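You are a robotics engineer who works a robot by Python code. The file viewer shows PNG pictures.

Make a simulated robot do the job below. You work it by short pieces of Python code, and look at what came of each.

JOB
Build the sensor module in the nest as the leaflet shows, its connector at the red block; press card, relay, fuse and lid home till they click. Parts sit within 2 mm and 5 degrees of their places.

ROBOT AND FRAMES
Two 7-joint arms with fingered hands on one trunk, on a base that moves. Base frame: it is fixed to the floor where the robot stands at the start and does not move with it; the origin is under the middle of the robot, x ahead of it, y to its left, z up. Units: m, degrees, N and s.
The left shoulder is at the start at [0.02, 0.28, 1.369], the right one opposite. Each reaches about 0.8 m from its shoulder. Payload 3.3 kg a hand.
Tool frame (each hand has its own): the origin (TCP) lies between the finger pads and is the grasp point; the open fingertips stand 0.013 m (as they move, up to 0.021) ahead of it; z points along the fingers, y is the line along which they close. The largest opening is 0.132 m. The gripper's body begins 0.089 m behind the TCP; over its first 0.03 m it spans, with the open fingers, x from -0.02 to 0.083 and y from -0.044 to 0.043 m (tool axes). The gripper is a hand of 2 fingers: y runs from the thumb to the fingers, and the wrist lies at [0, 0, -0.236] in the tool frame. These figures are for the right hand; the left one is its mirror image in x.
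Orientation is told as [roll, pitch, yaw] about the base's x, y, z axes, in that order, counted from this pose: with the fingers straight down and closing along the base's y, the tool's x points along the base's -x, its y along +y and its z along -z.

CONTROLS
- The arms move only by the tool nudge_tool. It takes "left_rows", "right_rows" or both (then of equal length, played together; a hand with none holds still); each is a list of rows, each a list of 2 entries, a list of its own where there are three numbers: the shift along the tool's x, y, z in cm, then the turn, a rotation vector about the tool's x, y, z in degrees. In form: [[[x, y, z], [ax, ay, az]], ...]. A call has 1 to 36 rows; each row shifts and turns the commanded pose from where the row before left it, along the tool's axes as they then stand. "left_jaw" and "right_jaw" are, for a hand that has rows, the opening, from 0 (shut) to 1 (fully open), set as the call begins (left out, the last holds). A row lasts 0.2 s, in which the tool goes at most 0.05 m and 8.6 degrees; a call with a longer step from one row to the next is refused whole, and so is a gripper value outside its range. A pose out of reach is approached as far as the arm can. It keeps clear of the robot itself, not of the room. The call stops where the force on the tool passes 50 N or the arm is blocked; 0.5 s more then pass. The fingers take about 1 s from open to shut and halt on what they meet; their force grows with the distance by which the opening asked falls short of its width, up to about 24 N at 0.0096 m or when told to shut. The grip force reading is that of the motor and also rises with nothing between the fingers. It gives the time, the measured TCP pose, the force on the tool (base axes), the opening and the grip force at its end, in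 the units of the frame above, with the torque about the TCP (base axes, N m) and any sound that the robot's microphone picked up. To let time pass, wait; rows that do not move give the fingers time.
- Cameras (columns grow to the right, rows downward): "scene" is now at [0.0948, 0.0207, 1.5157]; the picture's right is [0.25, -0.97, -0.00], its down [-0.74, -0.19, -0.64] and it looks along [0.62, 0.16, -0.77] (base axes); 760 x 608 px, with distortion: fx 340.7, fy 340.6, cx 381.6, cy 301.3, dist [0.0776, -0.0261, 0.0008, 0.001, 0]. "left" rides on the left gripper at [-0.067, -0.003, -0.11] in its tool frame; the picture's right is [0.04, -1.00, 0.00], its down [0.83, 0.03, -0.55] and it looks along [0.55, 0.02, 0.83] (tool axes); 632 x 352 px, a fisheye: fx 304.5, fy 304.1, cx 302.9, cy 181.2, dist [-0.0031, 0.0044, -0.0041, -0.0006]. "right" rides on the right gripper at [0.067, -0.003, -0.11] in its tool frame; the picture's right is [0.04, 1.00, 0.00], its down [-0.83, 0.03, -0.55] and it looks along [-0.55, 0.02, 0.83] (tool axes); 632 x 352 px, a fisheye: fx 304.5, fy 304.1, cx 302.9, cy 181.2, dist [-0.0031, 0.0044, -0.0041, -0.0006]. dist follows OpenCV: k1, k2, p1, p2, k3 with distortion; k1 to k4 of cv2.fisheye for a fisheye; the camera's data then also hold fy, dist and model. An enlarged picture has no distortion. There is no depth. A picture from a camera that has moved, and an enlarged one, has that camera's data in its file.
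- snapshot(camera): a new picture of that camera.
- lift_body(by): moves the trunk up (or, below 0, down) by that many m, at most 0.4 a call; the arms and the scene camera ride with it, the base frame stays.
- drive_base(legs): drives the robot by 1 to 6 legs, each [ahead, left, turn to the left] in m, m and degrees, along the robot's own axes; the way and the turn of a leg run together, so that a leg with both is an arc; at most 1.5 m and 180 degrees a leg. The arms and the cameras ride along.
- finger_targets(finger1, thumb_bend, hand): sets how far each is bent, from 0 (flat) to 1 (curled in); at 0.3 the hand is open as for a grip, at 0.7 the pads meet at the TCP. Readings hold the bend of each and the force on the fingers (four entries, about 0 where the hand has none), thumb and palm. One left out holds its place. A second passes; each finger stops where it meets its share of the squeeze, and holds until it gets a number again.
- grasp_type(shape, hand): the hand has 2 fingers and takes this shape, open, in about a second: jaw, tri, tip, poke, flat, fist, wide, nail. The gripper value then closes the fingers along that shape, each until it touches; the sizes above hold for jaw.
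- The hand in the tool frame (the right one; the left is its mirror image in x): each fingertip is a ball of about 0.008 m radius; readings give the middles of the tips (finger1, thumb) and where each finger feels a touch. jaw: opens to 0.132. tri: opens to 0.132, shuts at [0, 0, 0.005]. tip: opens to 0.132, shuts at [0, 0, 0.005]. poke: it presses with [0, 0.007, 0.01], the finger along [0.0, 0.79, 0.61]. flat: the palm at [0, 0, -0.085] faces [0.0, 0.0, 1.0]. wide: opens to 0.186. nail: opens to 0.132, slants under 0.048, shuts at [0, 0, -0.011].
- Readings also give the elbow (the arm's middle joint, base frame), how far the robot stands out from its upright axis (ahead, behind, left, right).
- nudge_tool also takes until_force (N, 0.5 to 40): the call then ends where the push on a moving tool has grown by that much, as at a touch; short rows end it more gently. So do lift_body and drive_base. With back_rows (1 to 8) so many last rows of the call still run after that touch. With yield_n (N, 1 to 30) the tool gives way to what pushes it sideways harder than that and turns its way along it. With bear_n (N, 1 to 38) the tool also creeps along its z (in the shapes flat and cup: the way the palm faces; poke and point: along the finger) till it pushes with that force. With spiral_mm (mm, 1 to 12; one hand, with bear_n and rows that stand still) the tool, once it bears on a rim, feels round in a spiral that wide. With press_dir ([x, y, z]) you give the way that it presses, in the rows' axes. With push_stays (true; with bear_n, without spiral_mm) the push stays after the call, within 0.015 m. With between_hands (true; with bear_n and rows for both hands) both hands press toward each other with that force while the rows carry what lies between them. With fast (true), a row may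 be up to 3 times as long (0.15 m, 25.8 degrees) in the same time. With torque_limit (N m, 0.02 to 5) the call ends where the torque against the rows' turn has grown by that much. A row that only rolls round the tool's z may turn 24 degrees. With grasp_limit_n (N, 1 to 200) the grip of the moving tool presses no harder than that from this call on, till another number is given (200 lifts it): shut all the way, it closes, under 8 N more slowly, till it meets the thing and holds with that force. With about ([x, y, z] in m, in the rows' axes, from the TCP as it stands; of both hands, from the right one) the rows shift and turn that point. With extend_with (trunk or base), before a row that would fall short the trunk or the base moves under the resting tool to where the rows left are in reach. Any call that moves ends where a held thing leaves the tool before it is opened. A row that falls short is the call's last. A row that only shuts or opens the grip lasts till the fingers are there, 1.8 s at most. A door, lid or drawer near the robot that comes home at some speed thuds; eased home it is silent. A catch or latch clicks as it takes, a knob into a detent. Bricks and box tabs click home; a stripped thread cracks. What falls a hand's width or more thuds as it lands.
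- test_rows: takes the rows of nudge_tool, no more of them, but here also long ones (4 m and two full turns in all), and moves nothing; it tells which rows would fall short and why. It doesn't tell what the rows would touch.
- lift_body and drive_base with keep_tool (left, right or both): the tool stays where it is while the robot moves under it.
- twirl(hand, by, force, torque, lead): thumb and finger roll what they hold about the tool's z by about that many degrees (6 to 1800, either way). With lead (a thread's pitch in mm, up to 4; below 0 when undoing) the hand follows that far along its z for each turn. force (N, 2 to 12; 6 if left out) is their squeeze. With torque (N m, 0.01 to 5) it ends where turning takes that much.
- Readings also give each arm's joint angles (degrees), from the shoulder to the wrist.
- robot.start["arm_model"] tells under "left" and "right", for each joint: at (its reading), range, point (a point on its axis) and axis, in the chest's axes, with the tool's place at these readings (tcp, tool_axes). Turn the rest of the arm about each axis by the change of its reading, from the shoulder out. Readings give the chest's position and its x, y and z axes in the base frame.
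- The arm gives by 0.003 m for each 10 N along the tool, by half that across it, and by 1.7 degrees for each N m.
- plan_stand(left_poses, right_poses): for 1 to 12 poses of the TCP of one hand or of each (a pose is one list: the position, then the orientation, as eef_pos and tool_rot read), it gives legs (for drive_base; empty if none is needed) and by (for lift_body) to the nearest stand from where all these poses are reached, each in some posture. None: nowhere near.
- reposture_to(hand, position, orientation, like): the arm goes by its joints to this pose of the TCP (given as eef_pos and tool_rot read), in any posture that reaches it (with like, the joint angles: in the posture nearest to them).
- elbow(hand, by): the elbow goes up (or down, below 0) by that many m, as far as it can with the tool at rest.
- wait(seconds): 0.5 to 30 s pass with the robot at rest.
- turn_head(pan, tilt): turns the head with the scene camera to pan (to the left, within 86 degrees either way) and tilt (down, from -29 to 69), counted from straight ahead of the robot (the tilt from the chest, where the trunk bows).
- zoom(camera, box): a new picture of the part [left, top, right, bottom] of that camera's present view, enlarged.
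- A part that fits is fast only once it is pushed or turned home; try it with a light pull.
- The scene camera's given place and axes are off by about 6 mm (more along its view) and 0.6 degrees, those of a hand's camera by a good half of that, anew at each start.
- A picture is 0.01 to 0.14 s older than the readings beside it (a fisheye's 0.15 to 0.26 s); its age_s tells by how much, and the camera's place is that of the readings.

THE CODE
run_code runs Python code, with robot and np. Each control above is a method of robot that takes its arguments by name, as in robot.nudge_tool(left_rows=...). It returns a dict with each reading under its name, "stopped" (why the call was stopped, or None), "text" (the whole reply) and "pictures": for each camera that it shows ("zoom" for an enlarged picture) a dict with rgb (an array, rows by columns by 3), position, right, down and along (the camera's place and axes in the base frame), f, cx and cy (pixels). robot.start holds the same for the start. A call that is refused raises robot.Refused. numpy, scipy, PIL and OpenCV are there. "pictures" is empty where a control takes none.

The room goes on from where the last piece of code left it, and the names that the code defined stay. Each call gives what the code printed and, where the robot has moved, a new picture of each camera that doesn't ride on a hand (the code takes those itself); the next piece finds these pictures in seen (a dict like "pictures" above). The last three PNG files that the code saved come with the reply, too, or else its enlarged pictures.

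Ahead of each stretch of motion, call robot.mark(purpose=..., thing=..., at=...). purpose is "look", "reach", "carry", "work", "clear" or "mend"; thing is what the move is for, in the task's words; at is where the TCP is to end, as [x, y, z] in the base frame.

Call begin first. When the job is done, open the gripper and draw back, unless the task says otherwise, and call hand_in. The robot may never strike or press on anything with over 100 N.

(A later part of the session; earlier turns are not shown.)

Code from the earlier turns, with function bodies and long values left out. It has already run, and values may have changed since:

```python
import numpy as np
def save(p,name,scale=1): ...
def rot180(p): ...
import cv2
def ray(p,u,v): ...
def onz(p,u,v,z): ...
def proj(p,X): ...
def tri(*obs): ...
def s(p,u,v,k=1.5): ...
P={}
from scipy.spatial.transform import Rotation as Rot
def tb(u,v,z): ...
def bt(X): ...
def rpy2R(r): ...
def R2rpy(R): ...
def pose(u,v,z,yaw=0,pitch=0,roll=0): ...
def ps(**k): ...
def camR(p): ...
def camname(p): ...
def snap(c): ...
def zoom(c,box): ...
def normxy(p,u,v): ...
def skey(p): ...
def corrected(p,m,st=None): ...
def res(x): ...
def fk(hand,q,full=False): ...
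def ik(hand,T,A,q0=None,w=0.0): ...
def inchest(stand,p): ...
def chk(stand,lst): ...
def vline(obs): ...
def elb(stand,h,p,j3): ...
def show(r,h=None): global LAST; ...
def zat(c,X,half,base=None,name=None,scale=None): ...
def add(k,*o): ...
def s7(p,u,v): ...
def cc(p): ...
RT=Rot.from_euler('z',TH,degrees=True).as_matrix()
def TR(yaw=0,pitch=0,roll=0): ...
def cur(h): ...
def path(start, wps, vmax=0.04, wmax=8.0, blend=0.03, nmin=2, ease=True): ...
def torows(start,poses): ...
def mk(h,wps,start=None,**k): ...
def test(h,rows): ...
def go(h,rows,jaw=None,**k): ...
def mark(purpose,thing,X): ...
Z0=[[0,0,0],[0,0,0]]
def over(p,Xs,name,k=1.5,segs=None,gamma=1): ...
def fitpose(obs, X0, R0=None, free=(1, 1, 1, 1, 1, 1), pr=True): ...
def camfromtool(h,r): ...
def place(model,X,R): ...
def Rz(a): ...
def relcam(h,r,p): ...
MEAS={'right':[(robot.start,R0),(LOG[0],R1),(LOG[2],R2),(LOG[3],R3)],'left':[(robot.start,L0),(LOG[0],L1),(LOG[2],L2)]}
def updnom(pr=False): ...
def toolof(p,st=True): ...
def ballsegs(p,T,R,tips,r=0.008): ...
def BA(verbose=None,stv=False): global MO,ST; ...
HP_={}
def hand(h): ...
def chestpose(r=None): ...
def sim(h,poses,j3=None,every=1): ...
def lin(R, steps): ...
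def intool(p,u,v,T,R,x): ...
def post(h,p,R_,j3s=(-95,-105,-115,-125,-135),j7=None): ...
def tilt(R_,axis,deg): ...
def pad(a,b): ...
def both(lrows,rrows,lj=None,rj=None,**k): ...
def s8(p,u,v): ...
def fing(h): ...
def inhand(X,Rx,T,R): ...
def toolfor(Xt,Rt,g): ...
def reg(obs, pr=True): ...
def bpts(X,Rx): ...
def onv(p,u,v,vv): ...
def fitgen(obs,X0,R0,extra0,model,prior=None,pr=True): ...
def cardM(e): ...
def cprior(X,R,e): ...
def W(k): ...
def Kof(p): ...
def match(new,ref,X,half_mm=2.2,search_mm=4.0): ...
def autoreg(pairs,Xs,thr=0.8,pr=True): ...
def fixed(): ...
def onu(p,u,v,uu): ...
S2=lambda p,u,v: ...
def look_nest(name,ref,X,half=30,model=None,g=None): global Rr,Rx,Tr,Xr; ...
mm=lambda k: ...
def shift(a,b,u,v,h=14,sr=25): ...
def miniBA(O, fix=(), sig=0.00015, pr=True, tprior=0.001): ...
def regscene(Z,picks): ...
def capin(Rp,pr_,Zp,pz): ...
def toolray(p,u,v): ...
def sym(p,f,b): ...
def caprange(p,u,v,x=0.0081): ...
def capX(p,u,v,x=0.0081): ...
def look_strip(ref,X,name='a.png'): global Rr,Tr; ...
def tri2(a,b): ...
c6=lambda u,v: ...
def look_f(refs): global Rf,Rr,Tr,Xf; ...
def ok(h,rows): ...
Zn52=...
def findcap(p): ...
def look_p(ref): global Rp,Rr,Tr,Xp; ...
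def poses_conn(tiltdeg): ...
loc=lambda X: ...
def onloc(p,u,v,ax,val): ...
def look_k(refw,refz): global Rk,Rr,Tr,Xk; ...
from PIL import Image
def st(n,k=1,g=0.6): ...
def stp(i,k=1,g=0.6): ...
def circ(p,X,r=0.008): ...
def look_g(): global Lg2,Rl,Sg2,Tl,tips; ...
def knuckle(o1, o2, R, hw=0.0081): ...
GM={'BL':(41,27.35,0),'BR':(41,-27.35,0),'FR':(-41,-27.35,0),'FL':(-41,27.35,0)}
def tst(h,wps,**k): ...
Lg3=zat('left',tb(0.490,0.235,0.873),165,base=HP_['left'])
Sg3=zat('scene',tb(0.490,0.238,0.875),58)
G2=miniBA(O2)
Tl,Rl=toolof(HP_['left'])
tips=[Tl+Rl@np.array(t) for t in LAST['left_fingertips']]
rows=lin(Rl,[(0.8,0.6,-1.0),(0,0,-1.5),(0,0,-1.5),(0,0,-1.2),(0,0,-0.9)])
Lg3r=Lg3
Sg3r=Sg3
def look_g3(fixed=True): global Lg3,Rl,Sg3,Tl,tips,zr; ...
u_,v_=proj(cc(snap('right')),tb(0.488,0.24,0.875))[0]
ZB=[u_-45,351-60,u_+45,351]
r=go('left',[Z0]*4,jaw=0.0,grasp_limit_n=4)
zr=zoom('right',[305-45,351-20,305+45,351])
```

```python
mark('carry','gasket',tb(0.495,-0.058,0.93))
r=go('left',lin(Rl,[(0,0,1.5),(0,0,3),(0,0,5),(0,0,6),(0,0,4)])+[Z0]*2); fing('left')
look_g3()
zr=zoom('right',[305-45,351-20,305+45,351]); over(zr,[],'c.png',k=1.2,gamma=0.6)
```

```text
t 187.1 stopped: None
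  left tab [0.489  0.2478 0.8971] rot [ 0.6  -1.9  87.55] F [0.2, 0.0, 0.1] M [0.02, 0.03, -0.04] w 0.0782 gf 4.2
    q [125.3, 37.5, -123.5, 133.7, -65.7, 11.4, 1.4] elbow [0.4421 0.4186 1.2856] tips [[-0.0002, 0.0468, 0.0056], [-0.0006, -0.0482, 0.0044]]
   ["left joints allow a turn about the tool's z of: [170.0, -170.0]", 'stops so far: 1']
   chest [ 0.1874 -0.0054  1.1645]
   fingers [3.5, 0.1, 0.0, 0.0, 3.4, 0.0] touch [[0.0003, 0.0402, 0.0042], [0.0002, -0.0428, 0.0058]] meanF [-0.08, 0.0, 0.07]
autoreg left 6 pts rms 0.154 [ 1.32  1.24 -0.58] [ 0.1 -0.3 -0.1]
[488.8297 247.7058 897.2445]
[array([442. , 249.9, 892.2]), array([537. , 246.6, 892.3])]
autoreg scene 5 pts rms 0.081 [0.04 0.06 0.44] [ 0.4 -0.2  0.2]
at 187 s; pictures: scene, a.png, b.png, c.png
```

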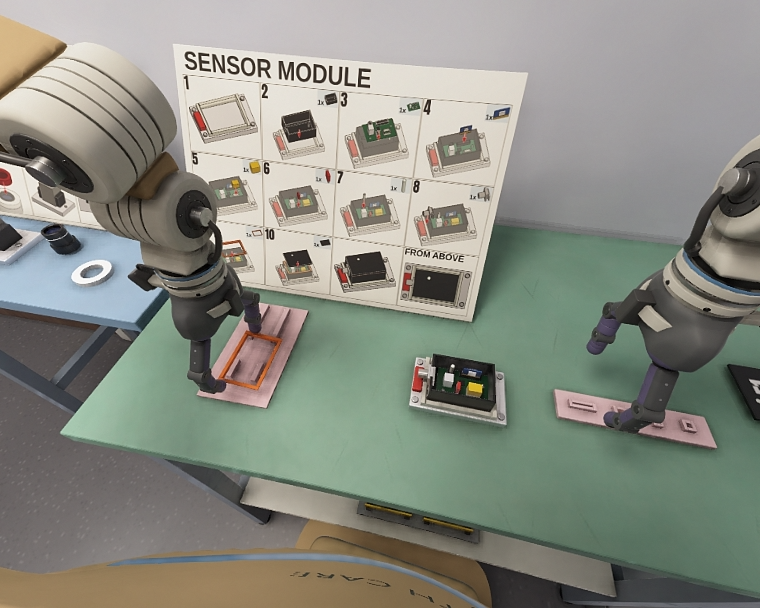

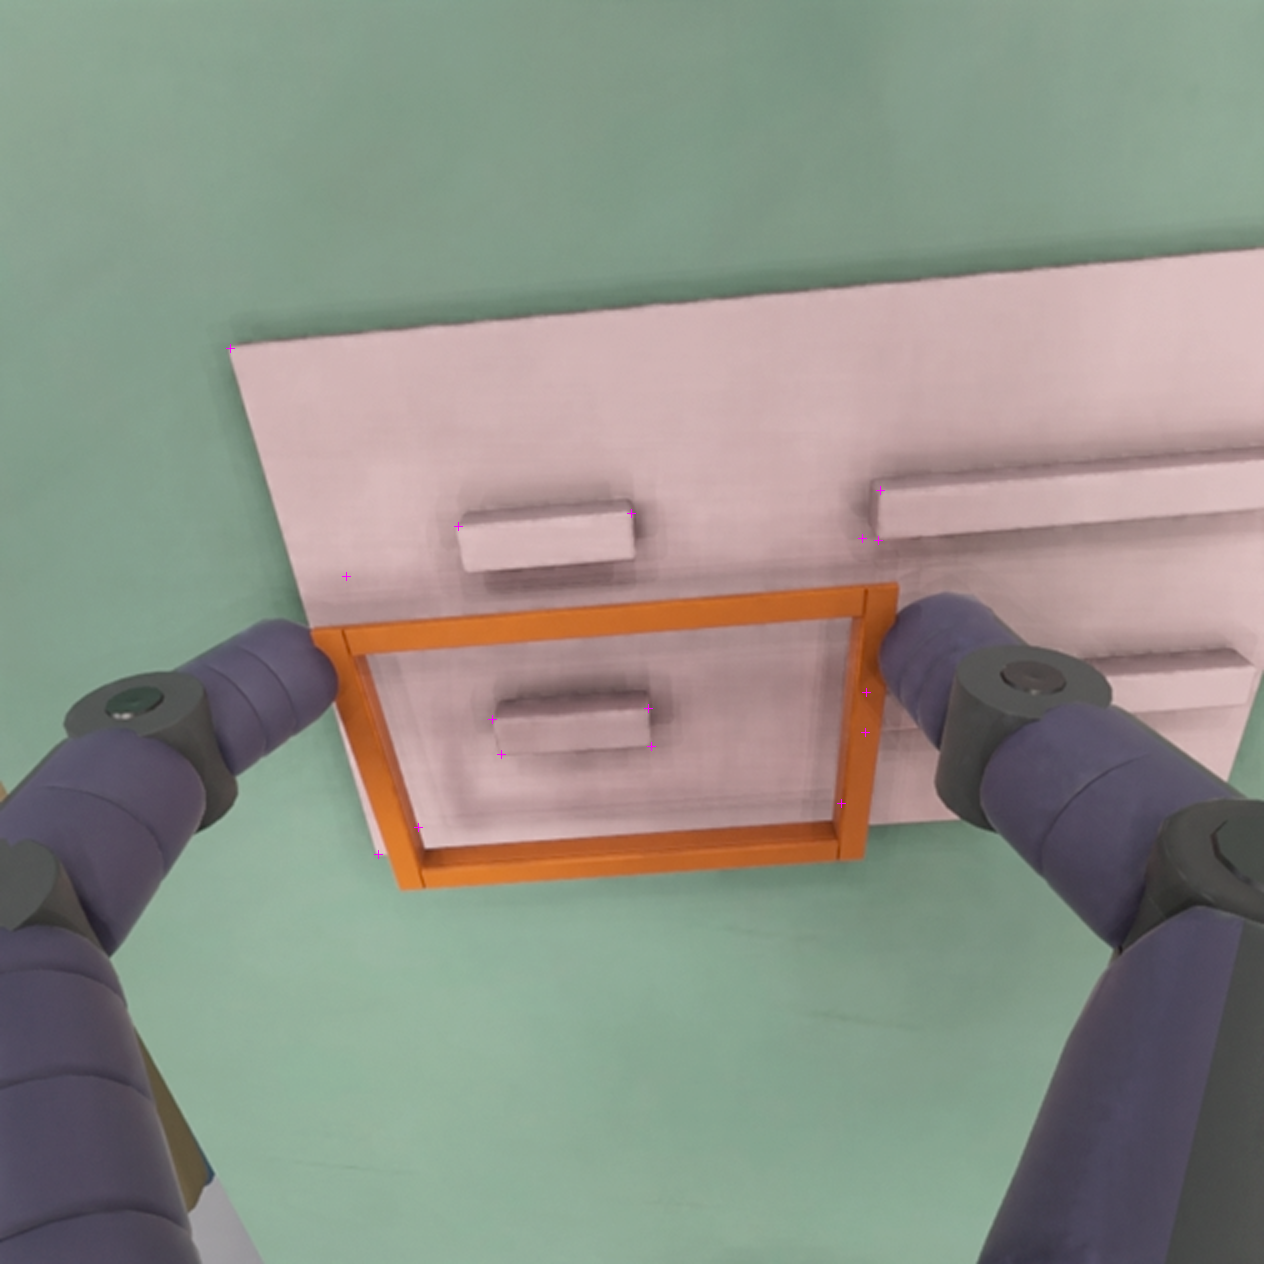

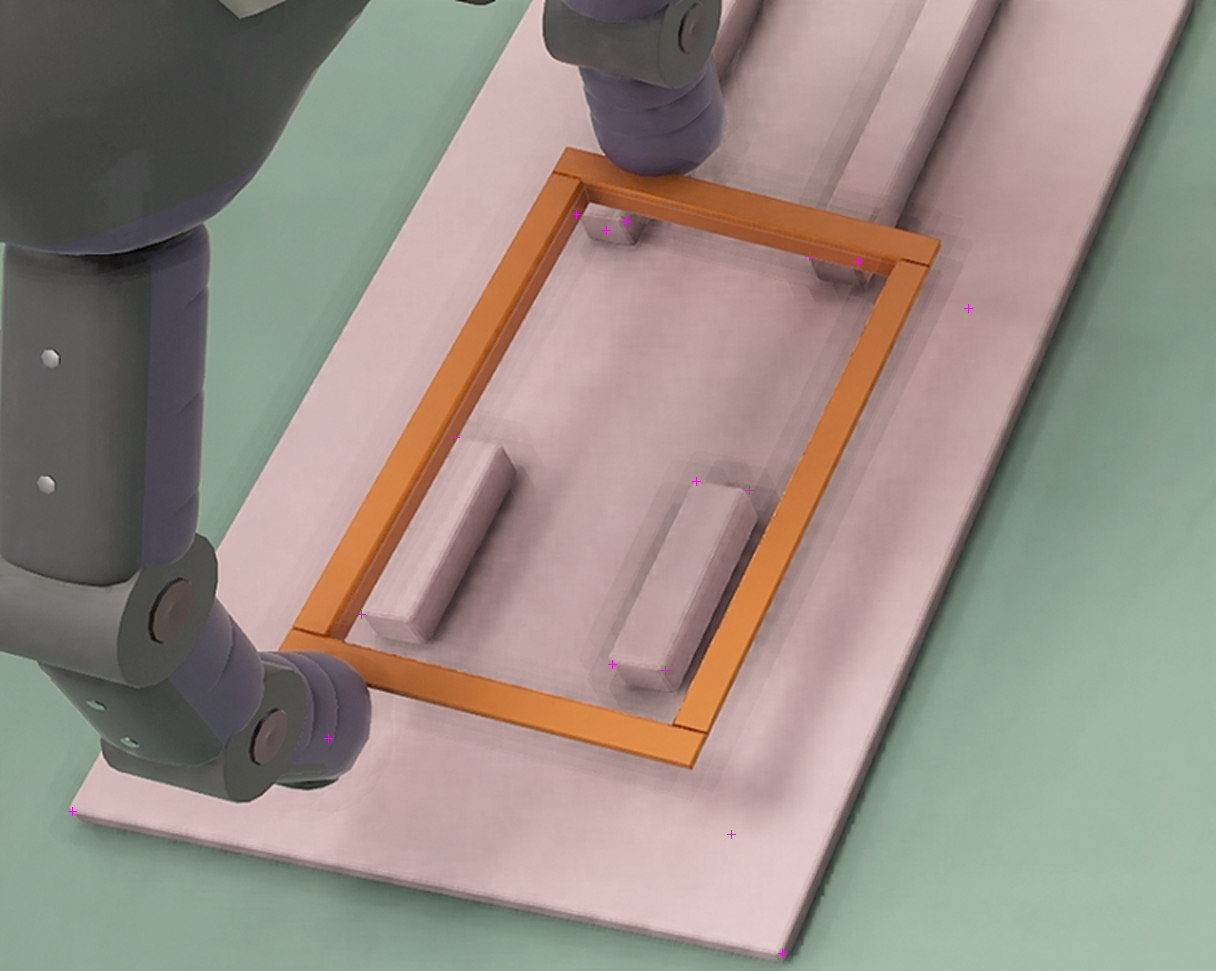

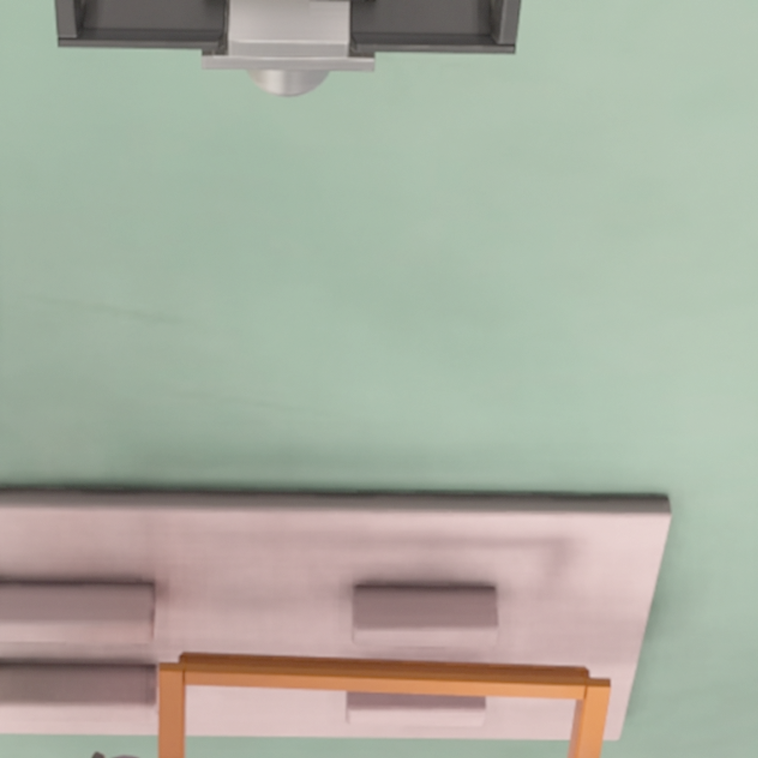

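```python
reg([(G2[k],Lg3)+S2(Lg3,*v)[1:] for k,v in {'mFL':(229,347),'r1FL':(458,527),'r1BL':(631,514),'r2FL':(492,719),'r2BL':(650,708),'r2FR':(501,754),'R1FL':(881,490),'R1FR':(878,540)}.items()])
Tl,Rl=toolof(HP_['left'])
obsL=[(GM['FL'],)+S2(Lg3,312,628),(GM['BL'],)+S2(Lg3,898,583),(GM['BR'],)+S2(Lg3,863,858),(GM['FR'],)+S2(Lg3,401,890)]
obsS=[(GM['BL'],)+s(Sg3,567,148,k=1.6),(GM['BR'],)+s(Sg3,940,241,k=1.6),(GM['FR'],)+s(Sg3,692,766,k=1.6)]
Xa,Ra=fitpose(obsL,tb(0.4887,0.229,0.892)); Xg,Rgs=fitpose(obsL+obsS,tb(0.4887,0.229,0.892))
gg=inhand(Xg,Rgs,Tl,Rl); print(gg[0]*1000,Rot.from_matrix(gg[1]).as_euler('xyz',degrees=True))
# housing now
Sn=zat('scene',tb(0.513,-0.058,0.895),62); autoreg((Sn,Zn52),[P[k] for k in ('screwFR','screwFL','screwBL','wallFR','wallFL','wallBL','wallBR')])
HC={'FL':tb(0.4854,-0.0182,0.906),'BL':tb(0.5403,-0.0177,0.906),'FR':tb(0.4857,-0.0999,0.906),'BR':tb(0.5404,-0.0994,0.906)}
over(Sn,list(HC.values()),'a.png',k=1.7,gamma=0.55)
Rgt=RT@Rot.from_euler('z',90.5,degrees=True).as_matrix()
Tp,Rp=toolfor(tb(0.5125,-0.0587,0.9075),Rgt,gg); print(bt(Tp)*1000,Rot.from_matrix(RT.T@Rp@TR(180).T@RT).as_euler('xyz',degrees=True))
for sh in (0.018,0.022,0.026):
    o=RT@np.array([0,sh,0])
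    print(sh,tst('left',[(Tl+[0,0,0.03],Rl),(tb(0.50,0.15,0.93),TR(120)),(tb(0.50,0.06,0.935),TR(160)),(Tp+o+[0,0,0.022],Rp),(Tp+o,Rp)]))
```

```text
reg left [ 1.23  1.16 -0.77] [ 0.2 -0.5 -0.3] res [0.16 0.15 0.25 0.09 0.32 0.11 0.04 0.11]
pose tab [489.4 229.8 891.4] rpy [5.62 1.02 0.17] res [0.13 0.05 0.12 0.19]
pose tab [489.5 229.8 891.4] rpy [6.   0.93 0.25] res [0.25 0.1  0.21 0.17 0.31 0.24 0.28]
[17.9326 -1.4902  5.0613] [-175.7992   -0.3842  -92.4855]
autoreg scene 5 pts rms 0.07 [-0.11  0.04 -0.27] [ 0.4  0.3 -1. ]
[494.2047 -59.6047 911.2257] [ 0.5663 -4.1801 -1.9921]
0.018 every row is in reach
0.022 every row is in reach
0.026 every row is in reach
at 187 s; pictures: scene, a.png
```

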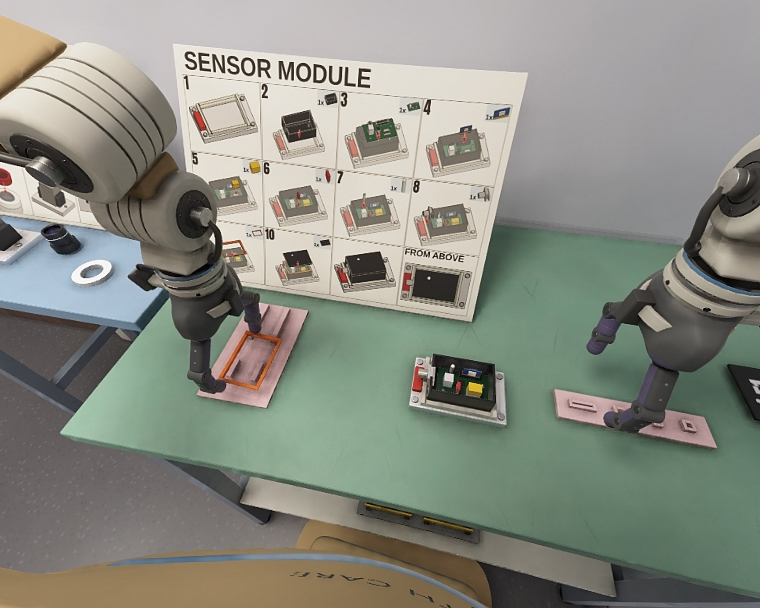

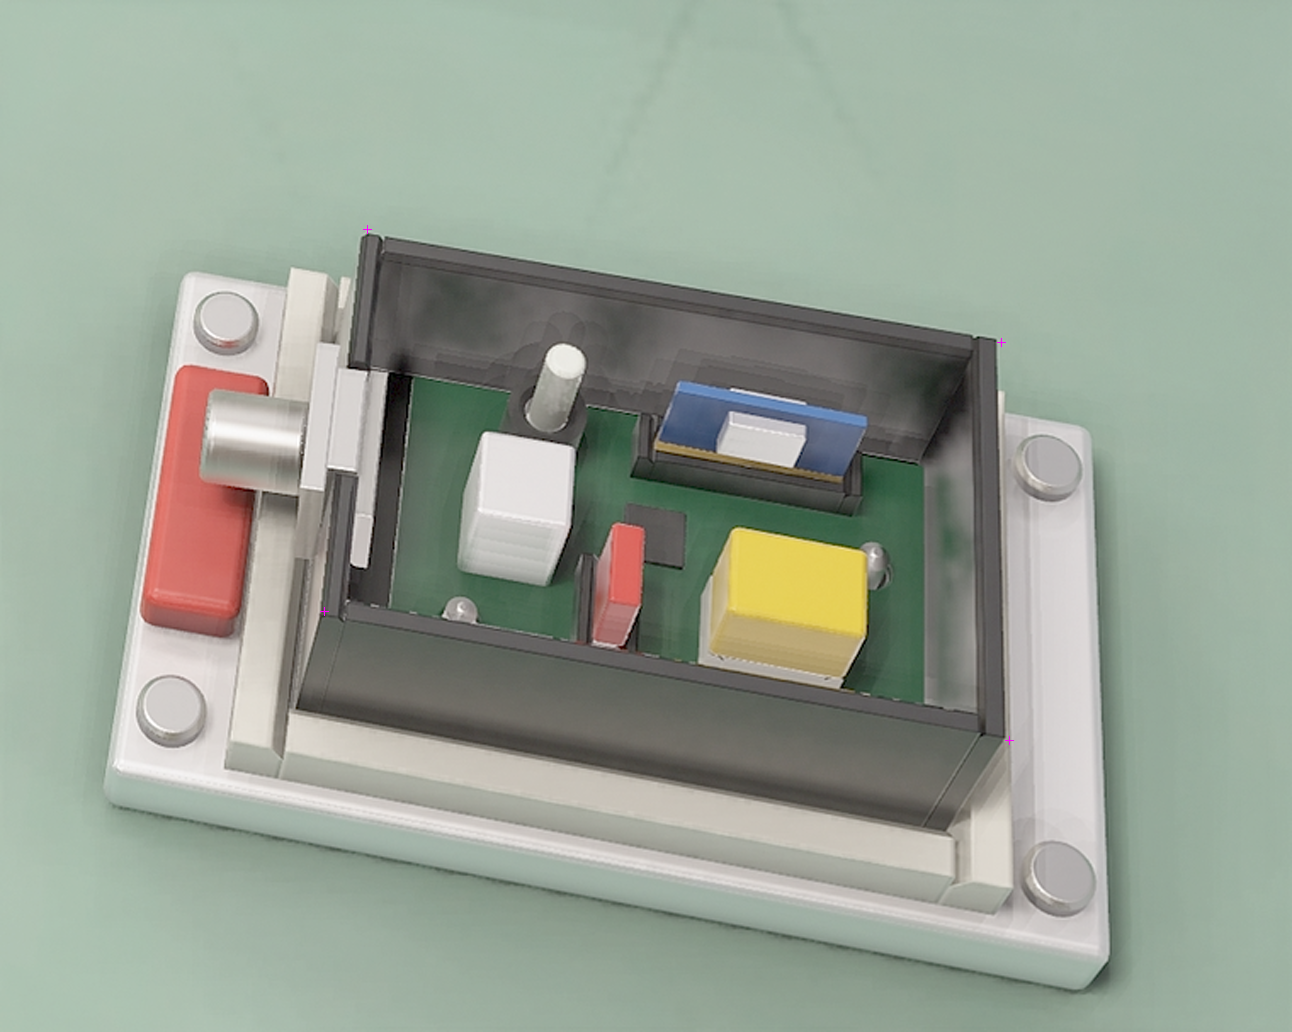

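```python
mark('carry','gasket',Tp)
r=robot.drive_base(legs=[[0.0,-0.026,0.0]]); show(r); fing('left')
print(r['text'][-600:])
Sn2=zat('scene',tb(0.513,-0.058,0.895),62)
NS=[P[k] for k in ('screwFR','screwFL','screwBL','screwBR','wallFR','wallFL','wallBL','wallBR')]
autoreg((Sn2,Sn),NS+list(HC.values()))
over(Sn2,NS+list(HC.values()),'a.png',k=1.7,gamma=0.55)
hand('left'); Lg4=zat('left',toolof(HP_['left'])[0]+RT@np.array([0,-0.015,-0.005]),140,base=HP_['left'])
T_,R_=toolof(HP_['left']); over(Lg4,[T_+R_@(gg[0]+gg[1]@np.array(m)/1000) for m in GM.values()],'b.png',k=2,gamma=0.8)
```

```text
t 188.4 stopped: None
  left tab [0.488  0.2215 0.8982] rot [ 0.6  -1.9  87.55] F [0.7, 0.0, -0.1] M [0.03, -0.01, -0.03] w 0.0782 gf 4.3
    q [125.3, 37.5, -123.5, 133.7, -65.7, 11.4, 1.4] elbow [0.4396 0.3925 1.2841] tips [[-0.0002, 0.0468, 0.0056], [-0.0006, -0.0482, 0.0044]]
  right tab [ 0.5136 -0.2318  0.9557] rot [ 0.1  -0.1  90.25] F [-0.2, -0.1, 0.3] M [0.01, -0.01, 0.02] w 0.0731 gf 0.0
    q [125.7, 22.7, -111.5, 115.4, -69.7, 24.5, -2.3] elbow [ 0.4206 -0.4145  1.3091] tips [[-0.0003, 0.0443, 0.0052], [-0.0001, -0.0448, 0.0048]]
   ['stops so far: 1']
   chest [ 0.1864 -0.0325  1.1639]
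   fingers [3.5, 0.1, 0.1, 0.0, 3.3, 0.0] touch [[0.0001, 0.0407, 0.0059], [0.0005, -0.0418, 0.0061]] meanF None
ght_finger_force: 0.0
right_shape: jaw
right_bend: [0.48, 0.48]
right_finger forces: [0.1, 0.0, 0.0, 0.0, 0.0, 0.0]
right_fingertips: [[-0.0003, 0.0443, 0.0052], [-0.0001, -0.0448, 0.0048]]
right_joint angles: [125.7, 22.7, -111.5, 115.4, -69.7, 24.5, -2.3]
right_elbow: [0.5431, -0.232, 1.3091]
trunk travel left (down, up): [-0.445, 0.315]
robot x, y, heading: [0.1776, 0.0343, 18.4]
stands out: [0.423, 0.308, 0.51, 0.433]
chest position: [0.1854, 0.0379, 1.1639]
chest axes: [[0.9489, 0.3131, -0.0384], [-0.3134, 0.9496, 0.0], [0.0365, 0.012, 0.9993]]
head pan, tilt: [14.6, 49.8]
stops so far: 1
autoreg scene 9 pts rms 0.148 [-0.3   0.39  0.22] [ 0.4  0.5 -1.8]
at 188 s; pictures: scene, a.png, b.png
```

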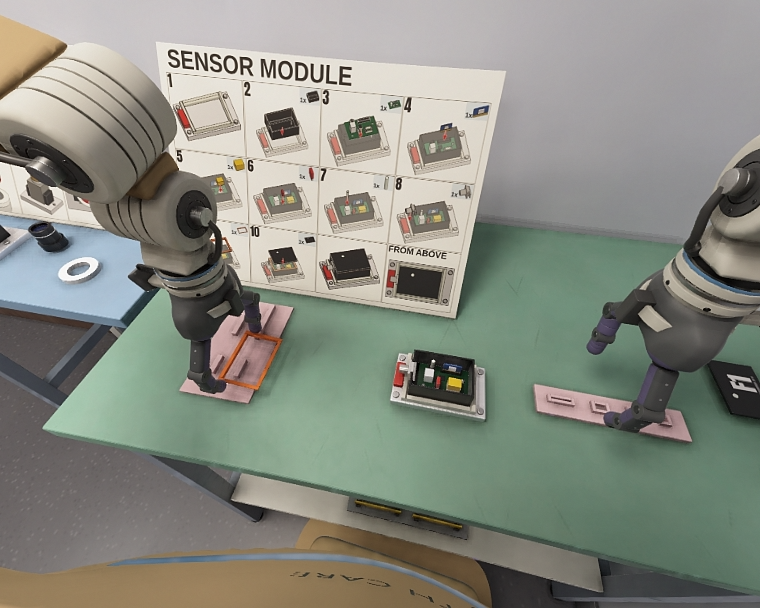

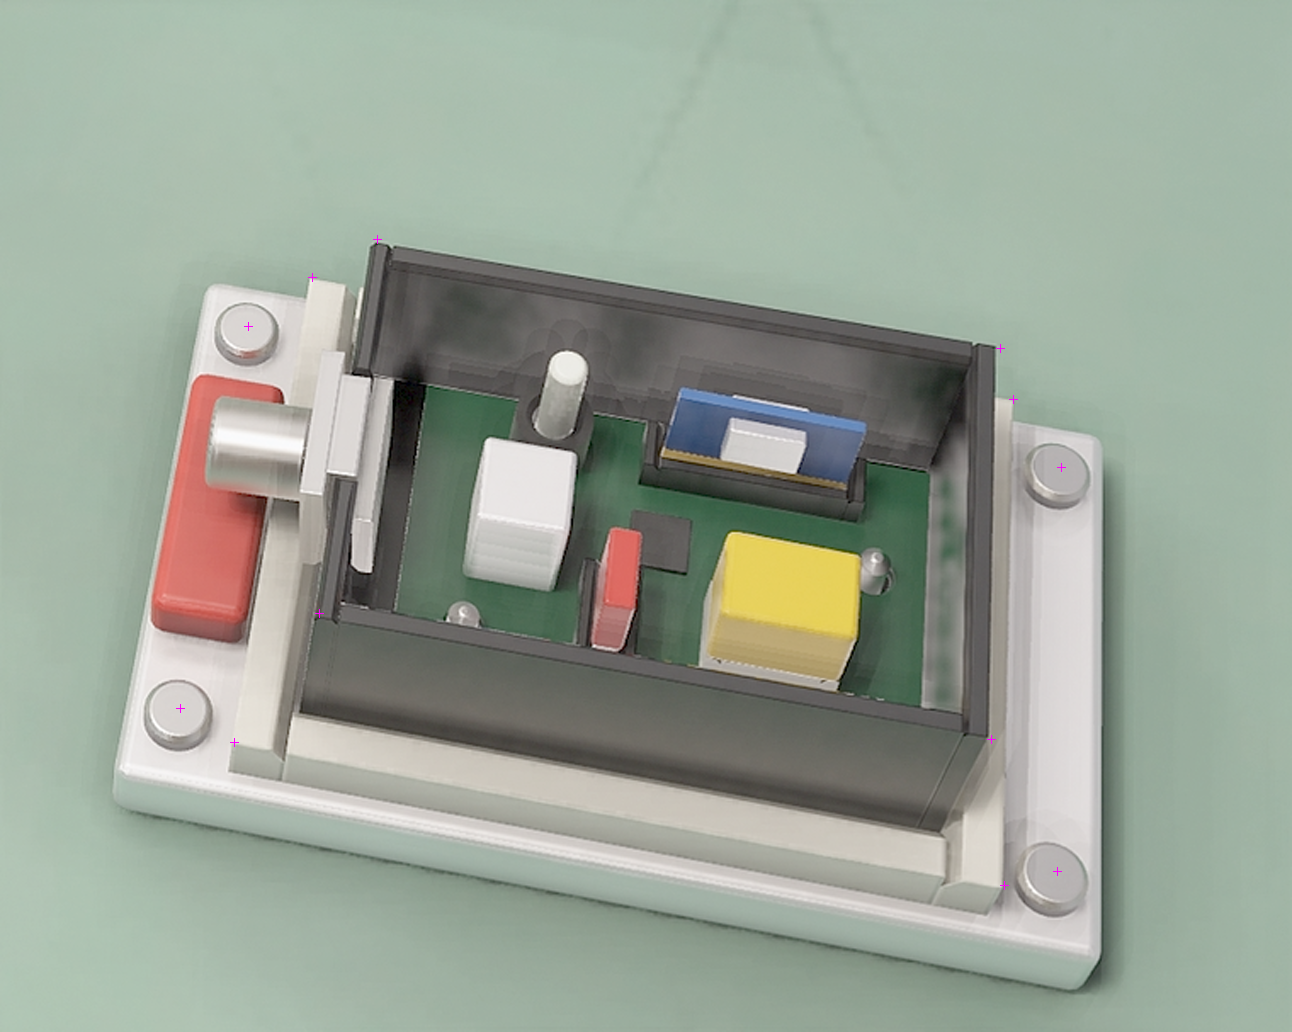

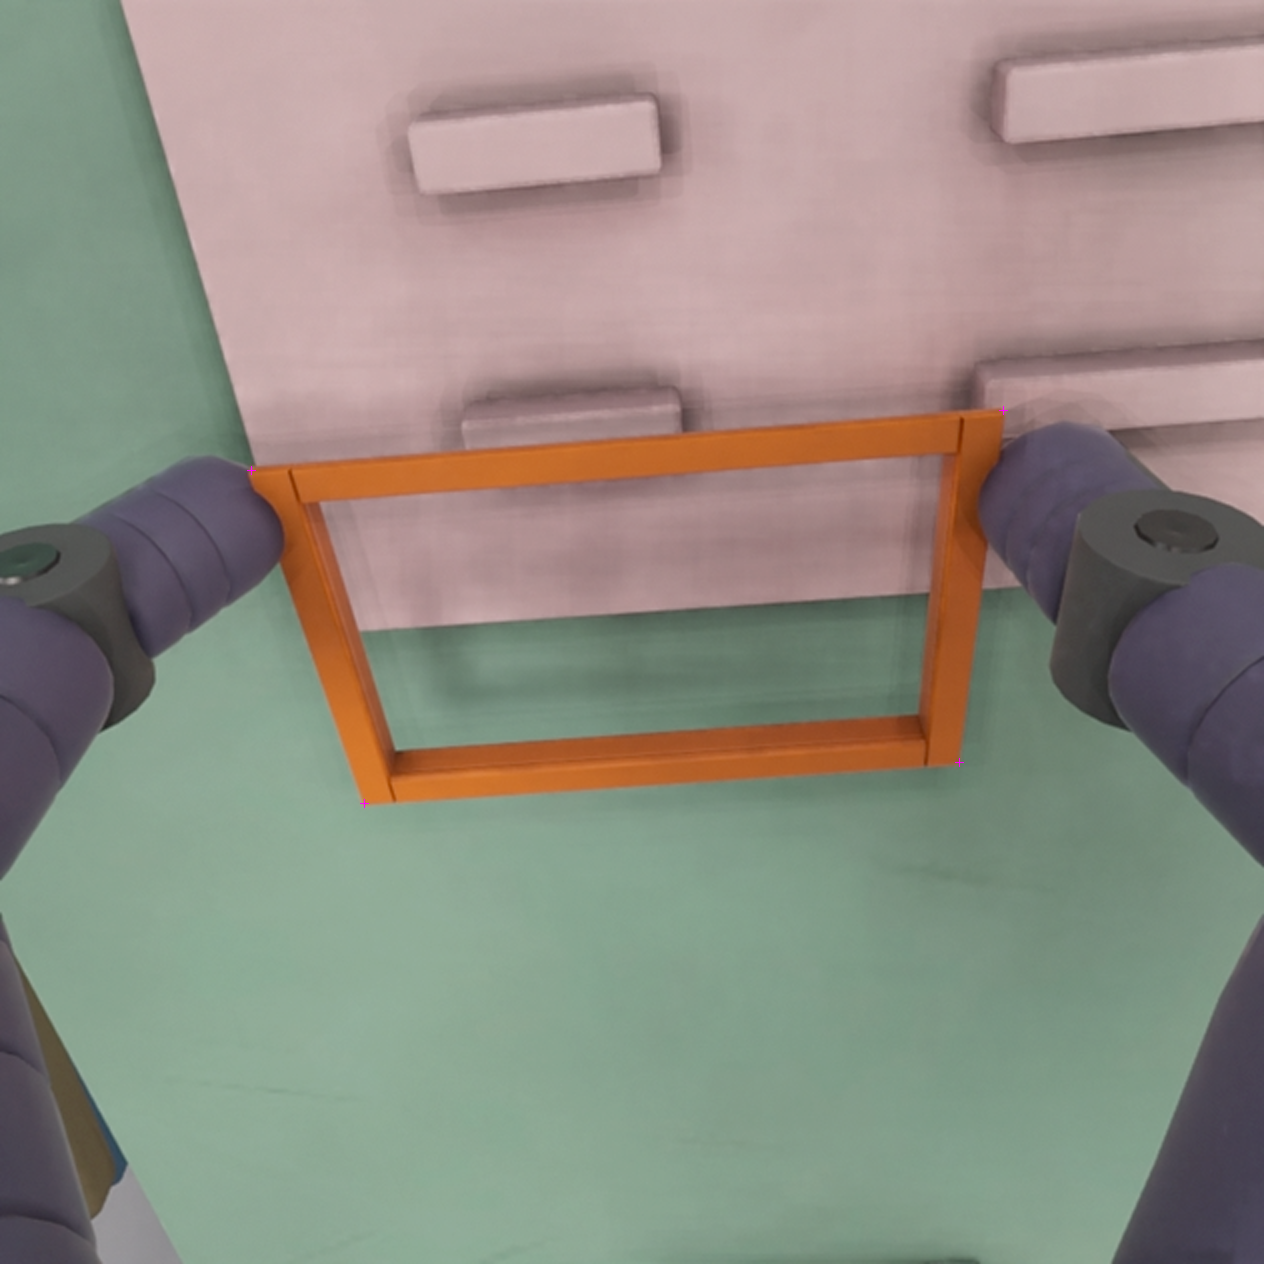

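```python
Tl,Rl=T_,R_
def mixR(A,B,w): return Rot.from_matrix([A,B]).mean([1-w,w]).as_matrix()
rows=mk('left',[(tb(0.490,0.17,0.935),mixR(Rl,Rp,0.22)),(Tp+RT@np.array([0,0.012,0.030]),mixR(Rl,Rp,0.96)),(Tp+[0,0,0.013],Rp)],start=(Tl,Rl),vmax=0.035,wmax=8.0,blend=[0.04,0.015])
if ok('left',rows):
    r=go('left',rows+[Z0]*2); fing('left')
    hand('left'); hand('right')
    Lh=zat('left',tb(0.5125,-0.0587,0.912),135,base=HP_['left']); Rh=zat('right',tb(0.513,-0.058,0.908),60,base=HP_['right']); Sh=zat('scene',tb(0.513,-0.058,0.90),62)
    Tl,Rl=toolof(HP_['left']); GCn=[Tl+Rl@(gg[0]+gg[1]@np.array(m)/1000) for m in GM.values()]
    over(Lh,GCn+list(HC.values()),'a.png',k=2,gamma=0.55); over(Rh,GCn+list(HC.values()),'b.png',k=2,gamma=0.55); over(Sh,GCn+list(HC.values()),'c.png',k=1.7,gamma=0.55)
```

```text
17 rows: every row is in reach
t 191.9 stopped: stopped in row 16 (left hand): the held thing left the tool; the commanded pose is now the measured one
  left tab [ 0.4932 -0.0374  0.9405] rot [  -0.7     3.4  -186.85] F [0.0, 0.5, -0.2] M [-0.03, 0.0, -0.01] w 0.0536 gf 0.0
    q [121.5, -8.7, -102.9, 99.3, -69.5, 22.8, 105.5] elbow [0.4661 0.1608 1.2977] tips [[-0.0005, 0.0333, 0.0048], [0.0003, -0.0355, 0.0049]]
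   ["left joints allow a turn about the tool's z of: [150.0, -70.0]", 'stops so far: 1', 'stopped in row 16 (left hand): the held thing left the tool; the commanded pose is now the measured one']
   chest [ 0.1863 -0.0332  1.1625]
   fingers [0.0, 0.0, 0.1, 0.0, 0.1, 0.0] touch None meanF None
at 192 s; pictures: scene, a.png, b.png, c.png
```

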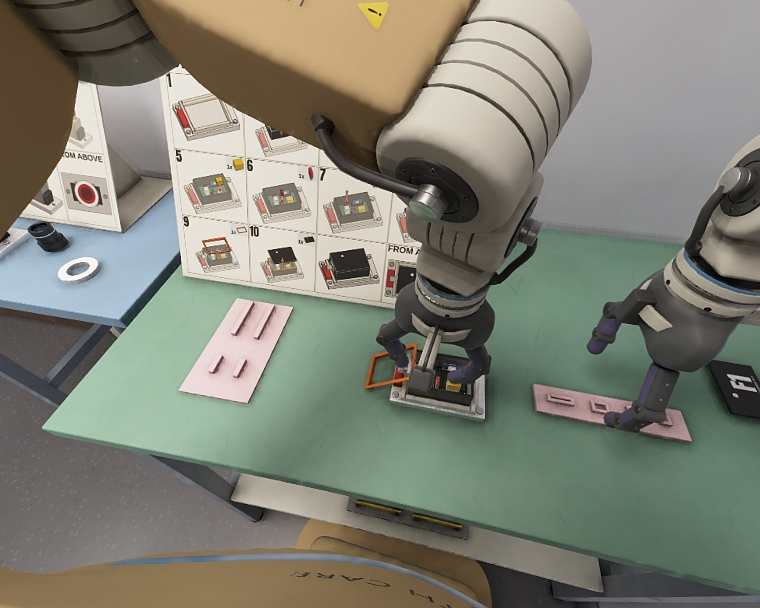

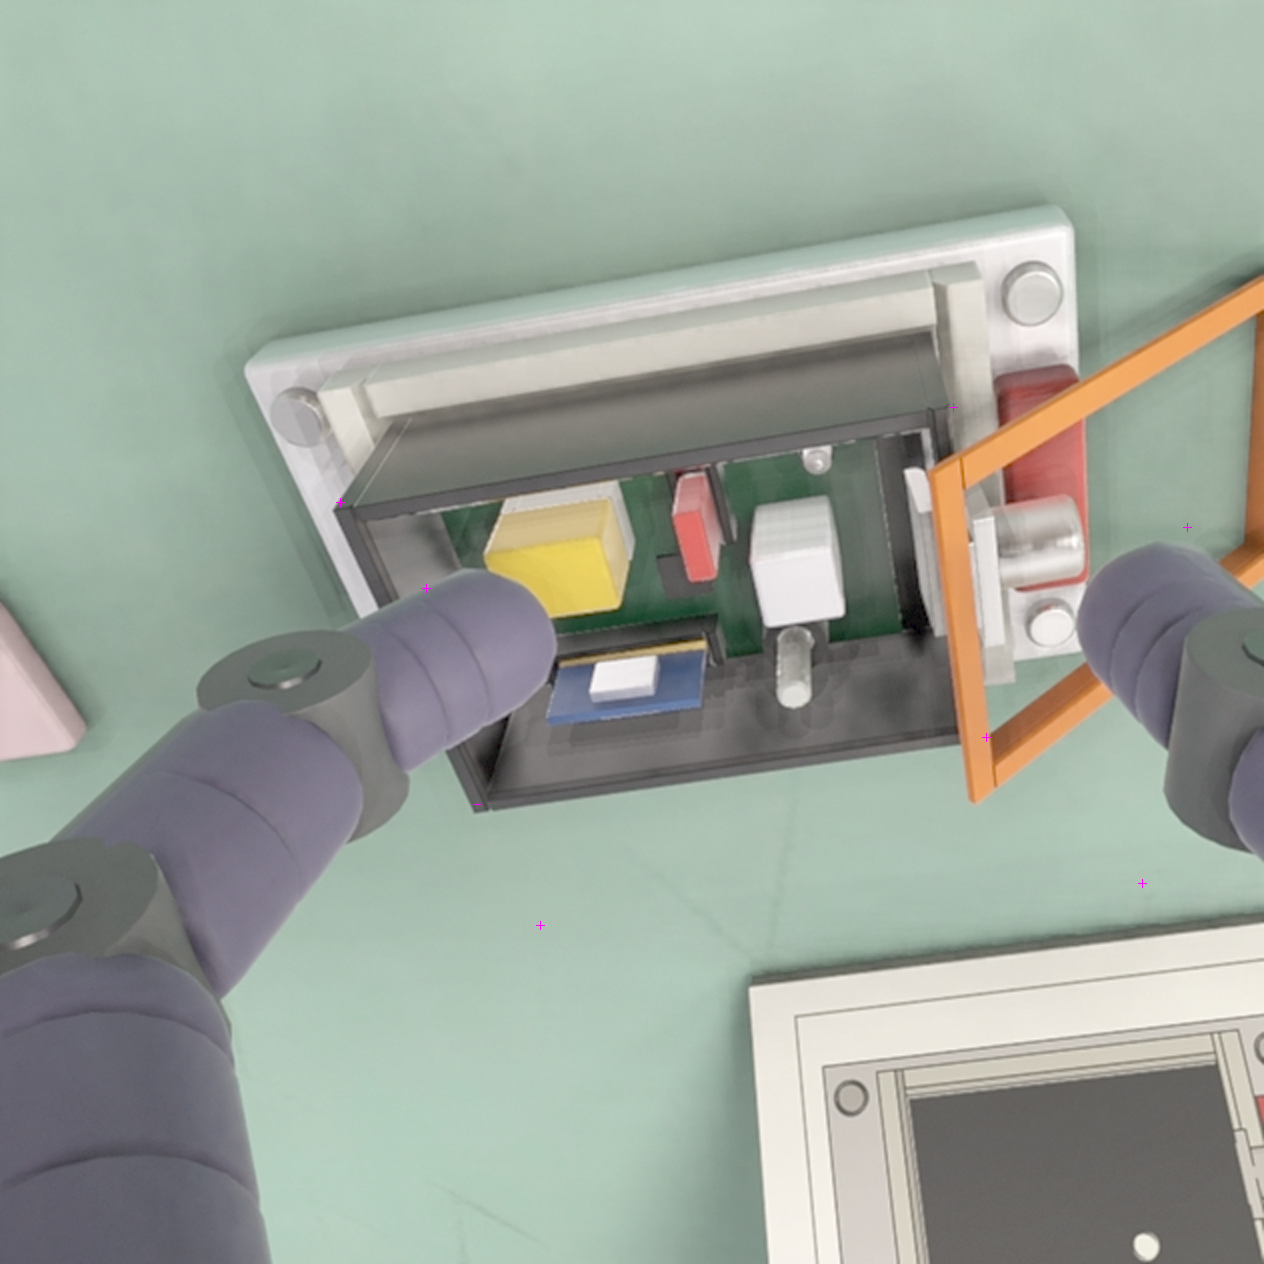

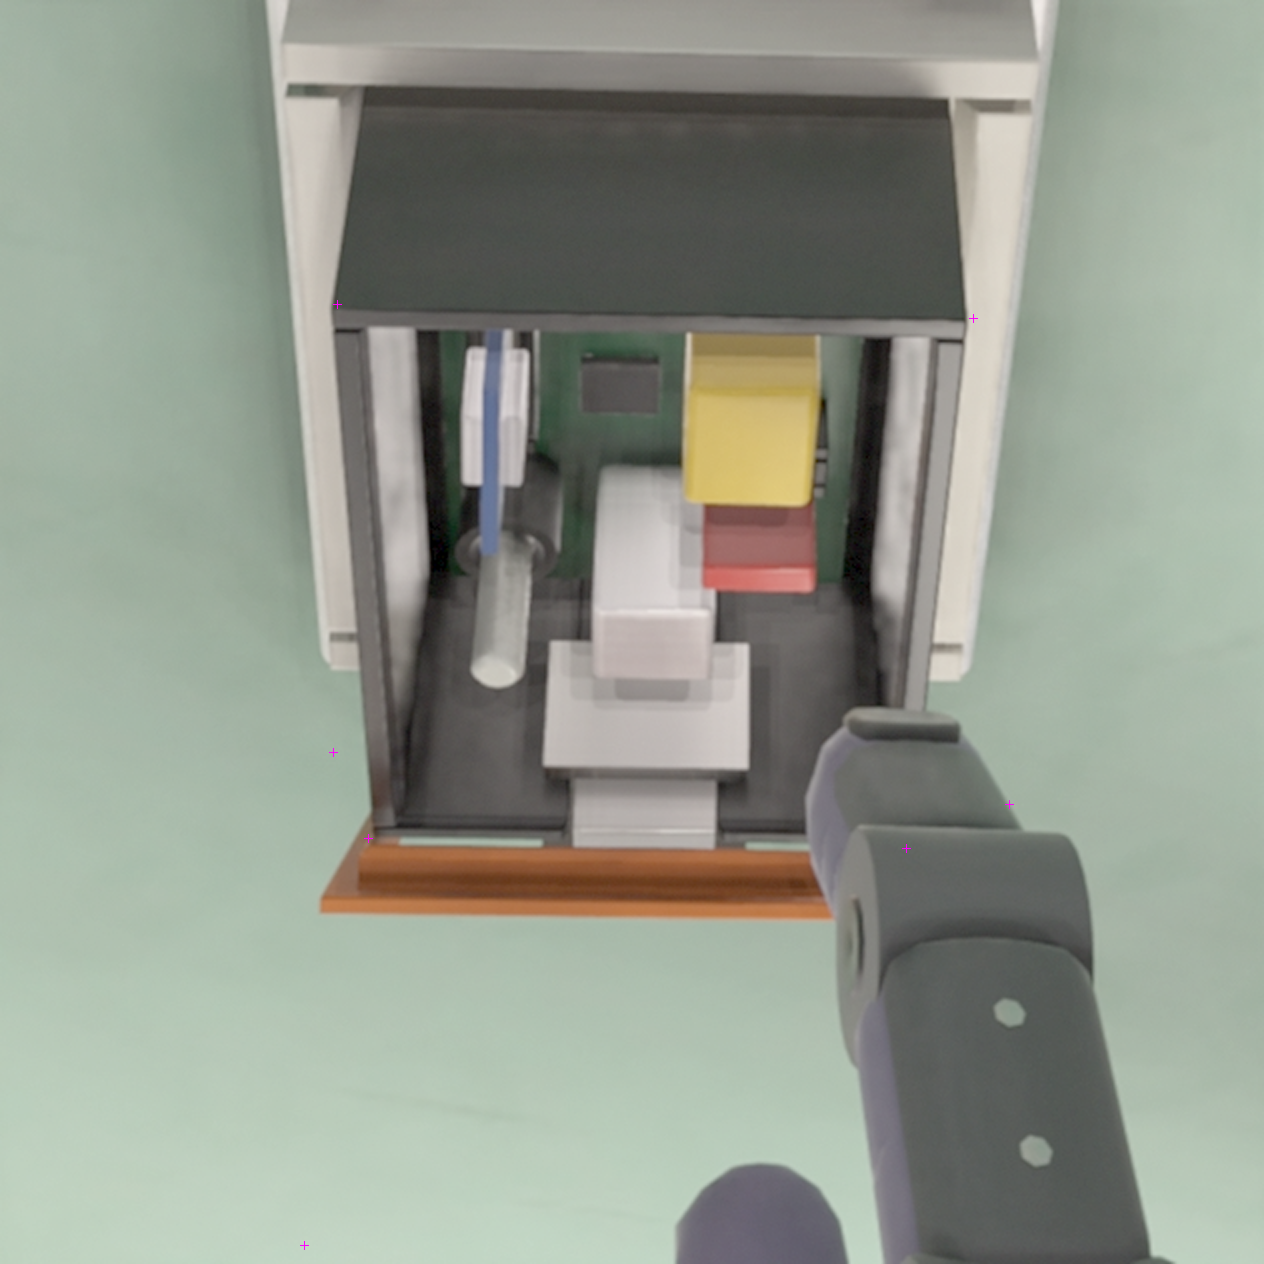

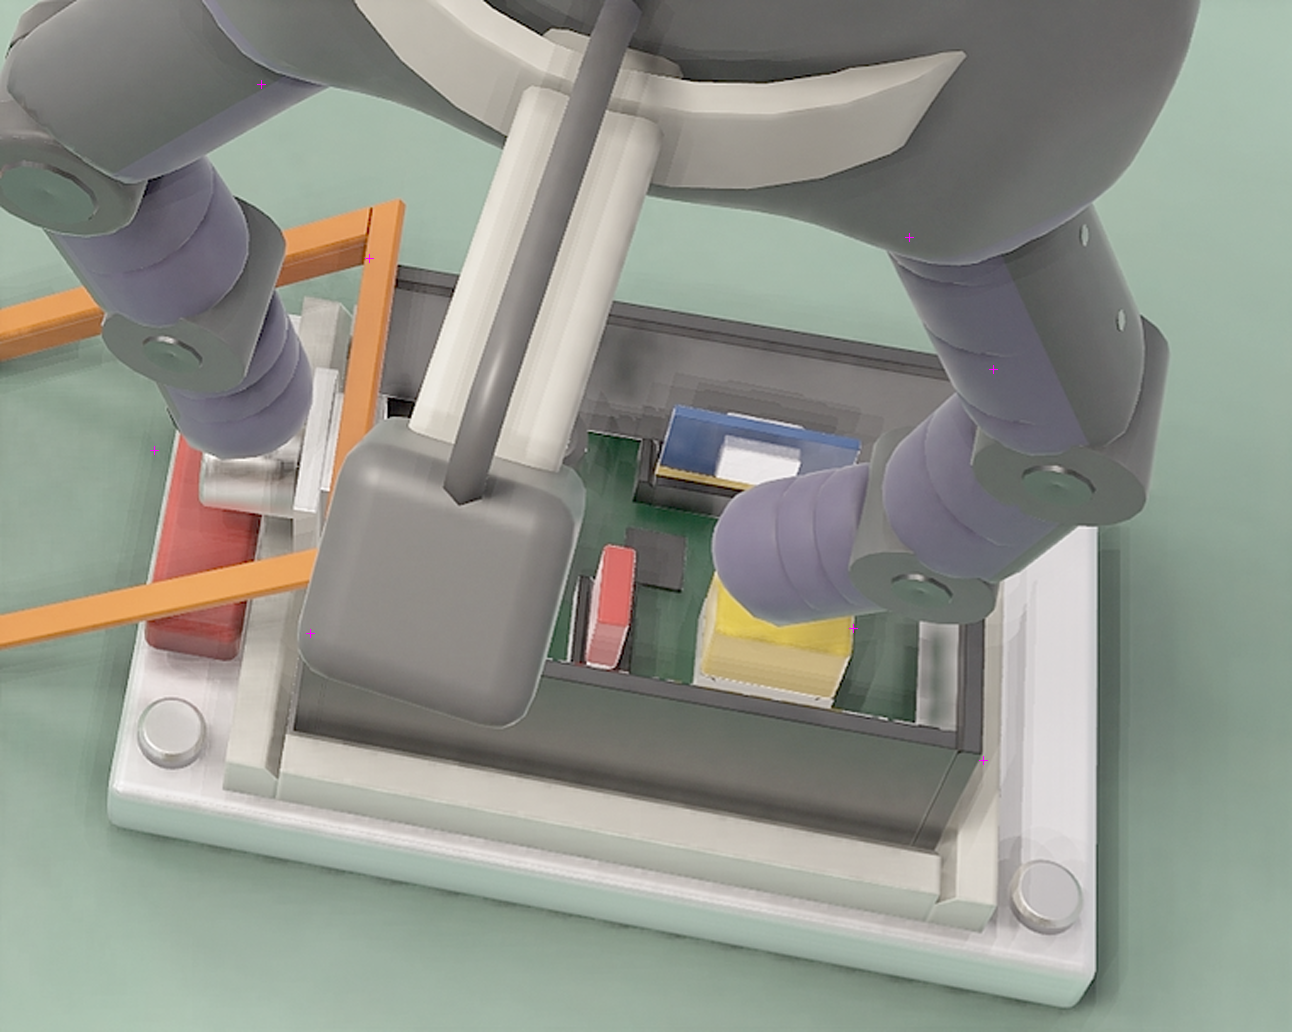

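```python
def toolview(p,Xt,half=0.005,n=120,ax=None):
    # resample picture p on the gasket plane (tool coords), around Xt
    T,R=toolof(p); a=np.linspace(-half,half,n); A,B=np.meshgrid(a,a)
    pts=Xt+A.reshape(-1,1)*ax[:,0]+B.reshape(-1,1)*ax[:,1]
    uv=proj(cc(p),T+pts@R.T).astype(np.float32).reshape(n,n,2)
    return cv2.remap(p['rgb'],uv[...,0],uv[...,1],cv2.INTER_CUBIC)
print([(i,m[0]['time_s']) for i,m in enumerate(MEAS['left']) if m[0]['time_s']>184])
tiles=[]
for m in ((36.5,25,0),(-36.5,25,0),(36.5,-25,0),(-36.5,-25,0)):
    Xt=gg[0]+gg[1]@np.array(m)/1000
    a=toolview(Lg3,Xt,ax=gg[1]); b=toolview(Lg4,Xt,ax=gg[1]); tiles.append(np.vstack([a,b]))
    fa,fb=[(x[...,0].astype(np.float32)-x[...,2]) for x in (a,b)]
    Wm=np.eye(2,3,dtype=np.float32); cc_,Wm=cv2.findTransformECC(fa,fb,Wm,cv2.MOTION_TRANSLATION); print(m,round(cc_,3),Wm[:,2]*10/120)
Image.fromarray(np.hstack(tiles)).resize((1200,600)).save('a.png')
Sg5=zat('scene',tb(0.513,0.012,0.888),55); over(Sg5,[],'b.png',k=1.7,gamma=0.6)
Lg5=zat('left',tb(0.513,0.012,0.888),110,base=HP_['left']); over(Lg5,[],'c.png',k=2,gamma=0.6)
```

```text
[(28, 184.2), (29, 185.6), (30, 187.1), (31, 188.4), (32, 191.9)]
(36.5, 25, 0) 0.993 [ 0.0557 -0.0065]
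(-36.5, 25, 0) 0.995 [ 0.013  -0.0132]
(36.5, -25, 0) 0.997 [ 0.0476 -0.0663]
(-36.5, -25, 0) 0.997 [-0.0284 -0.105 ]
at 193 s; pictures: a.png, b.png, c.png
```

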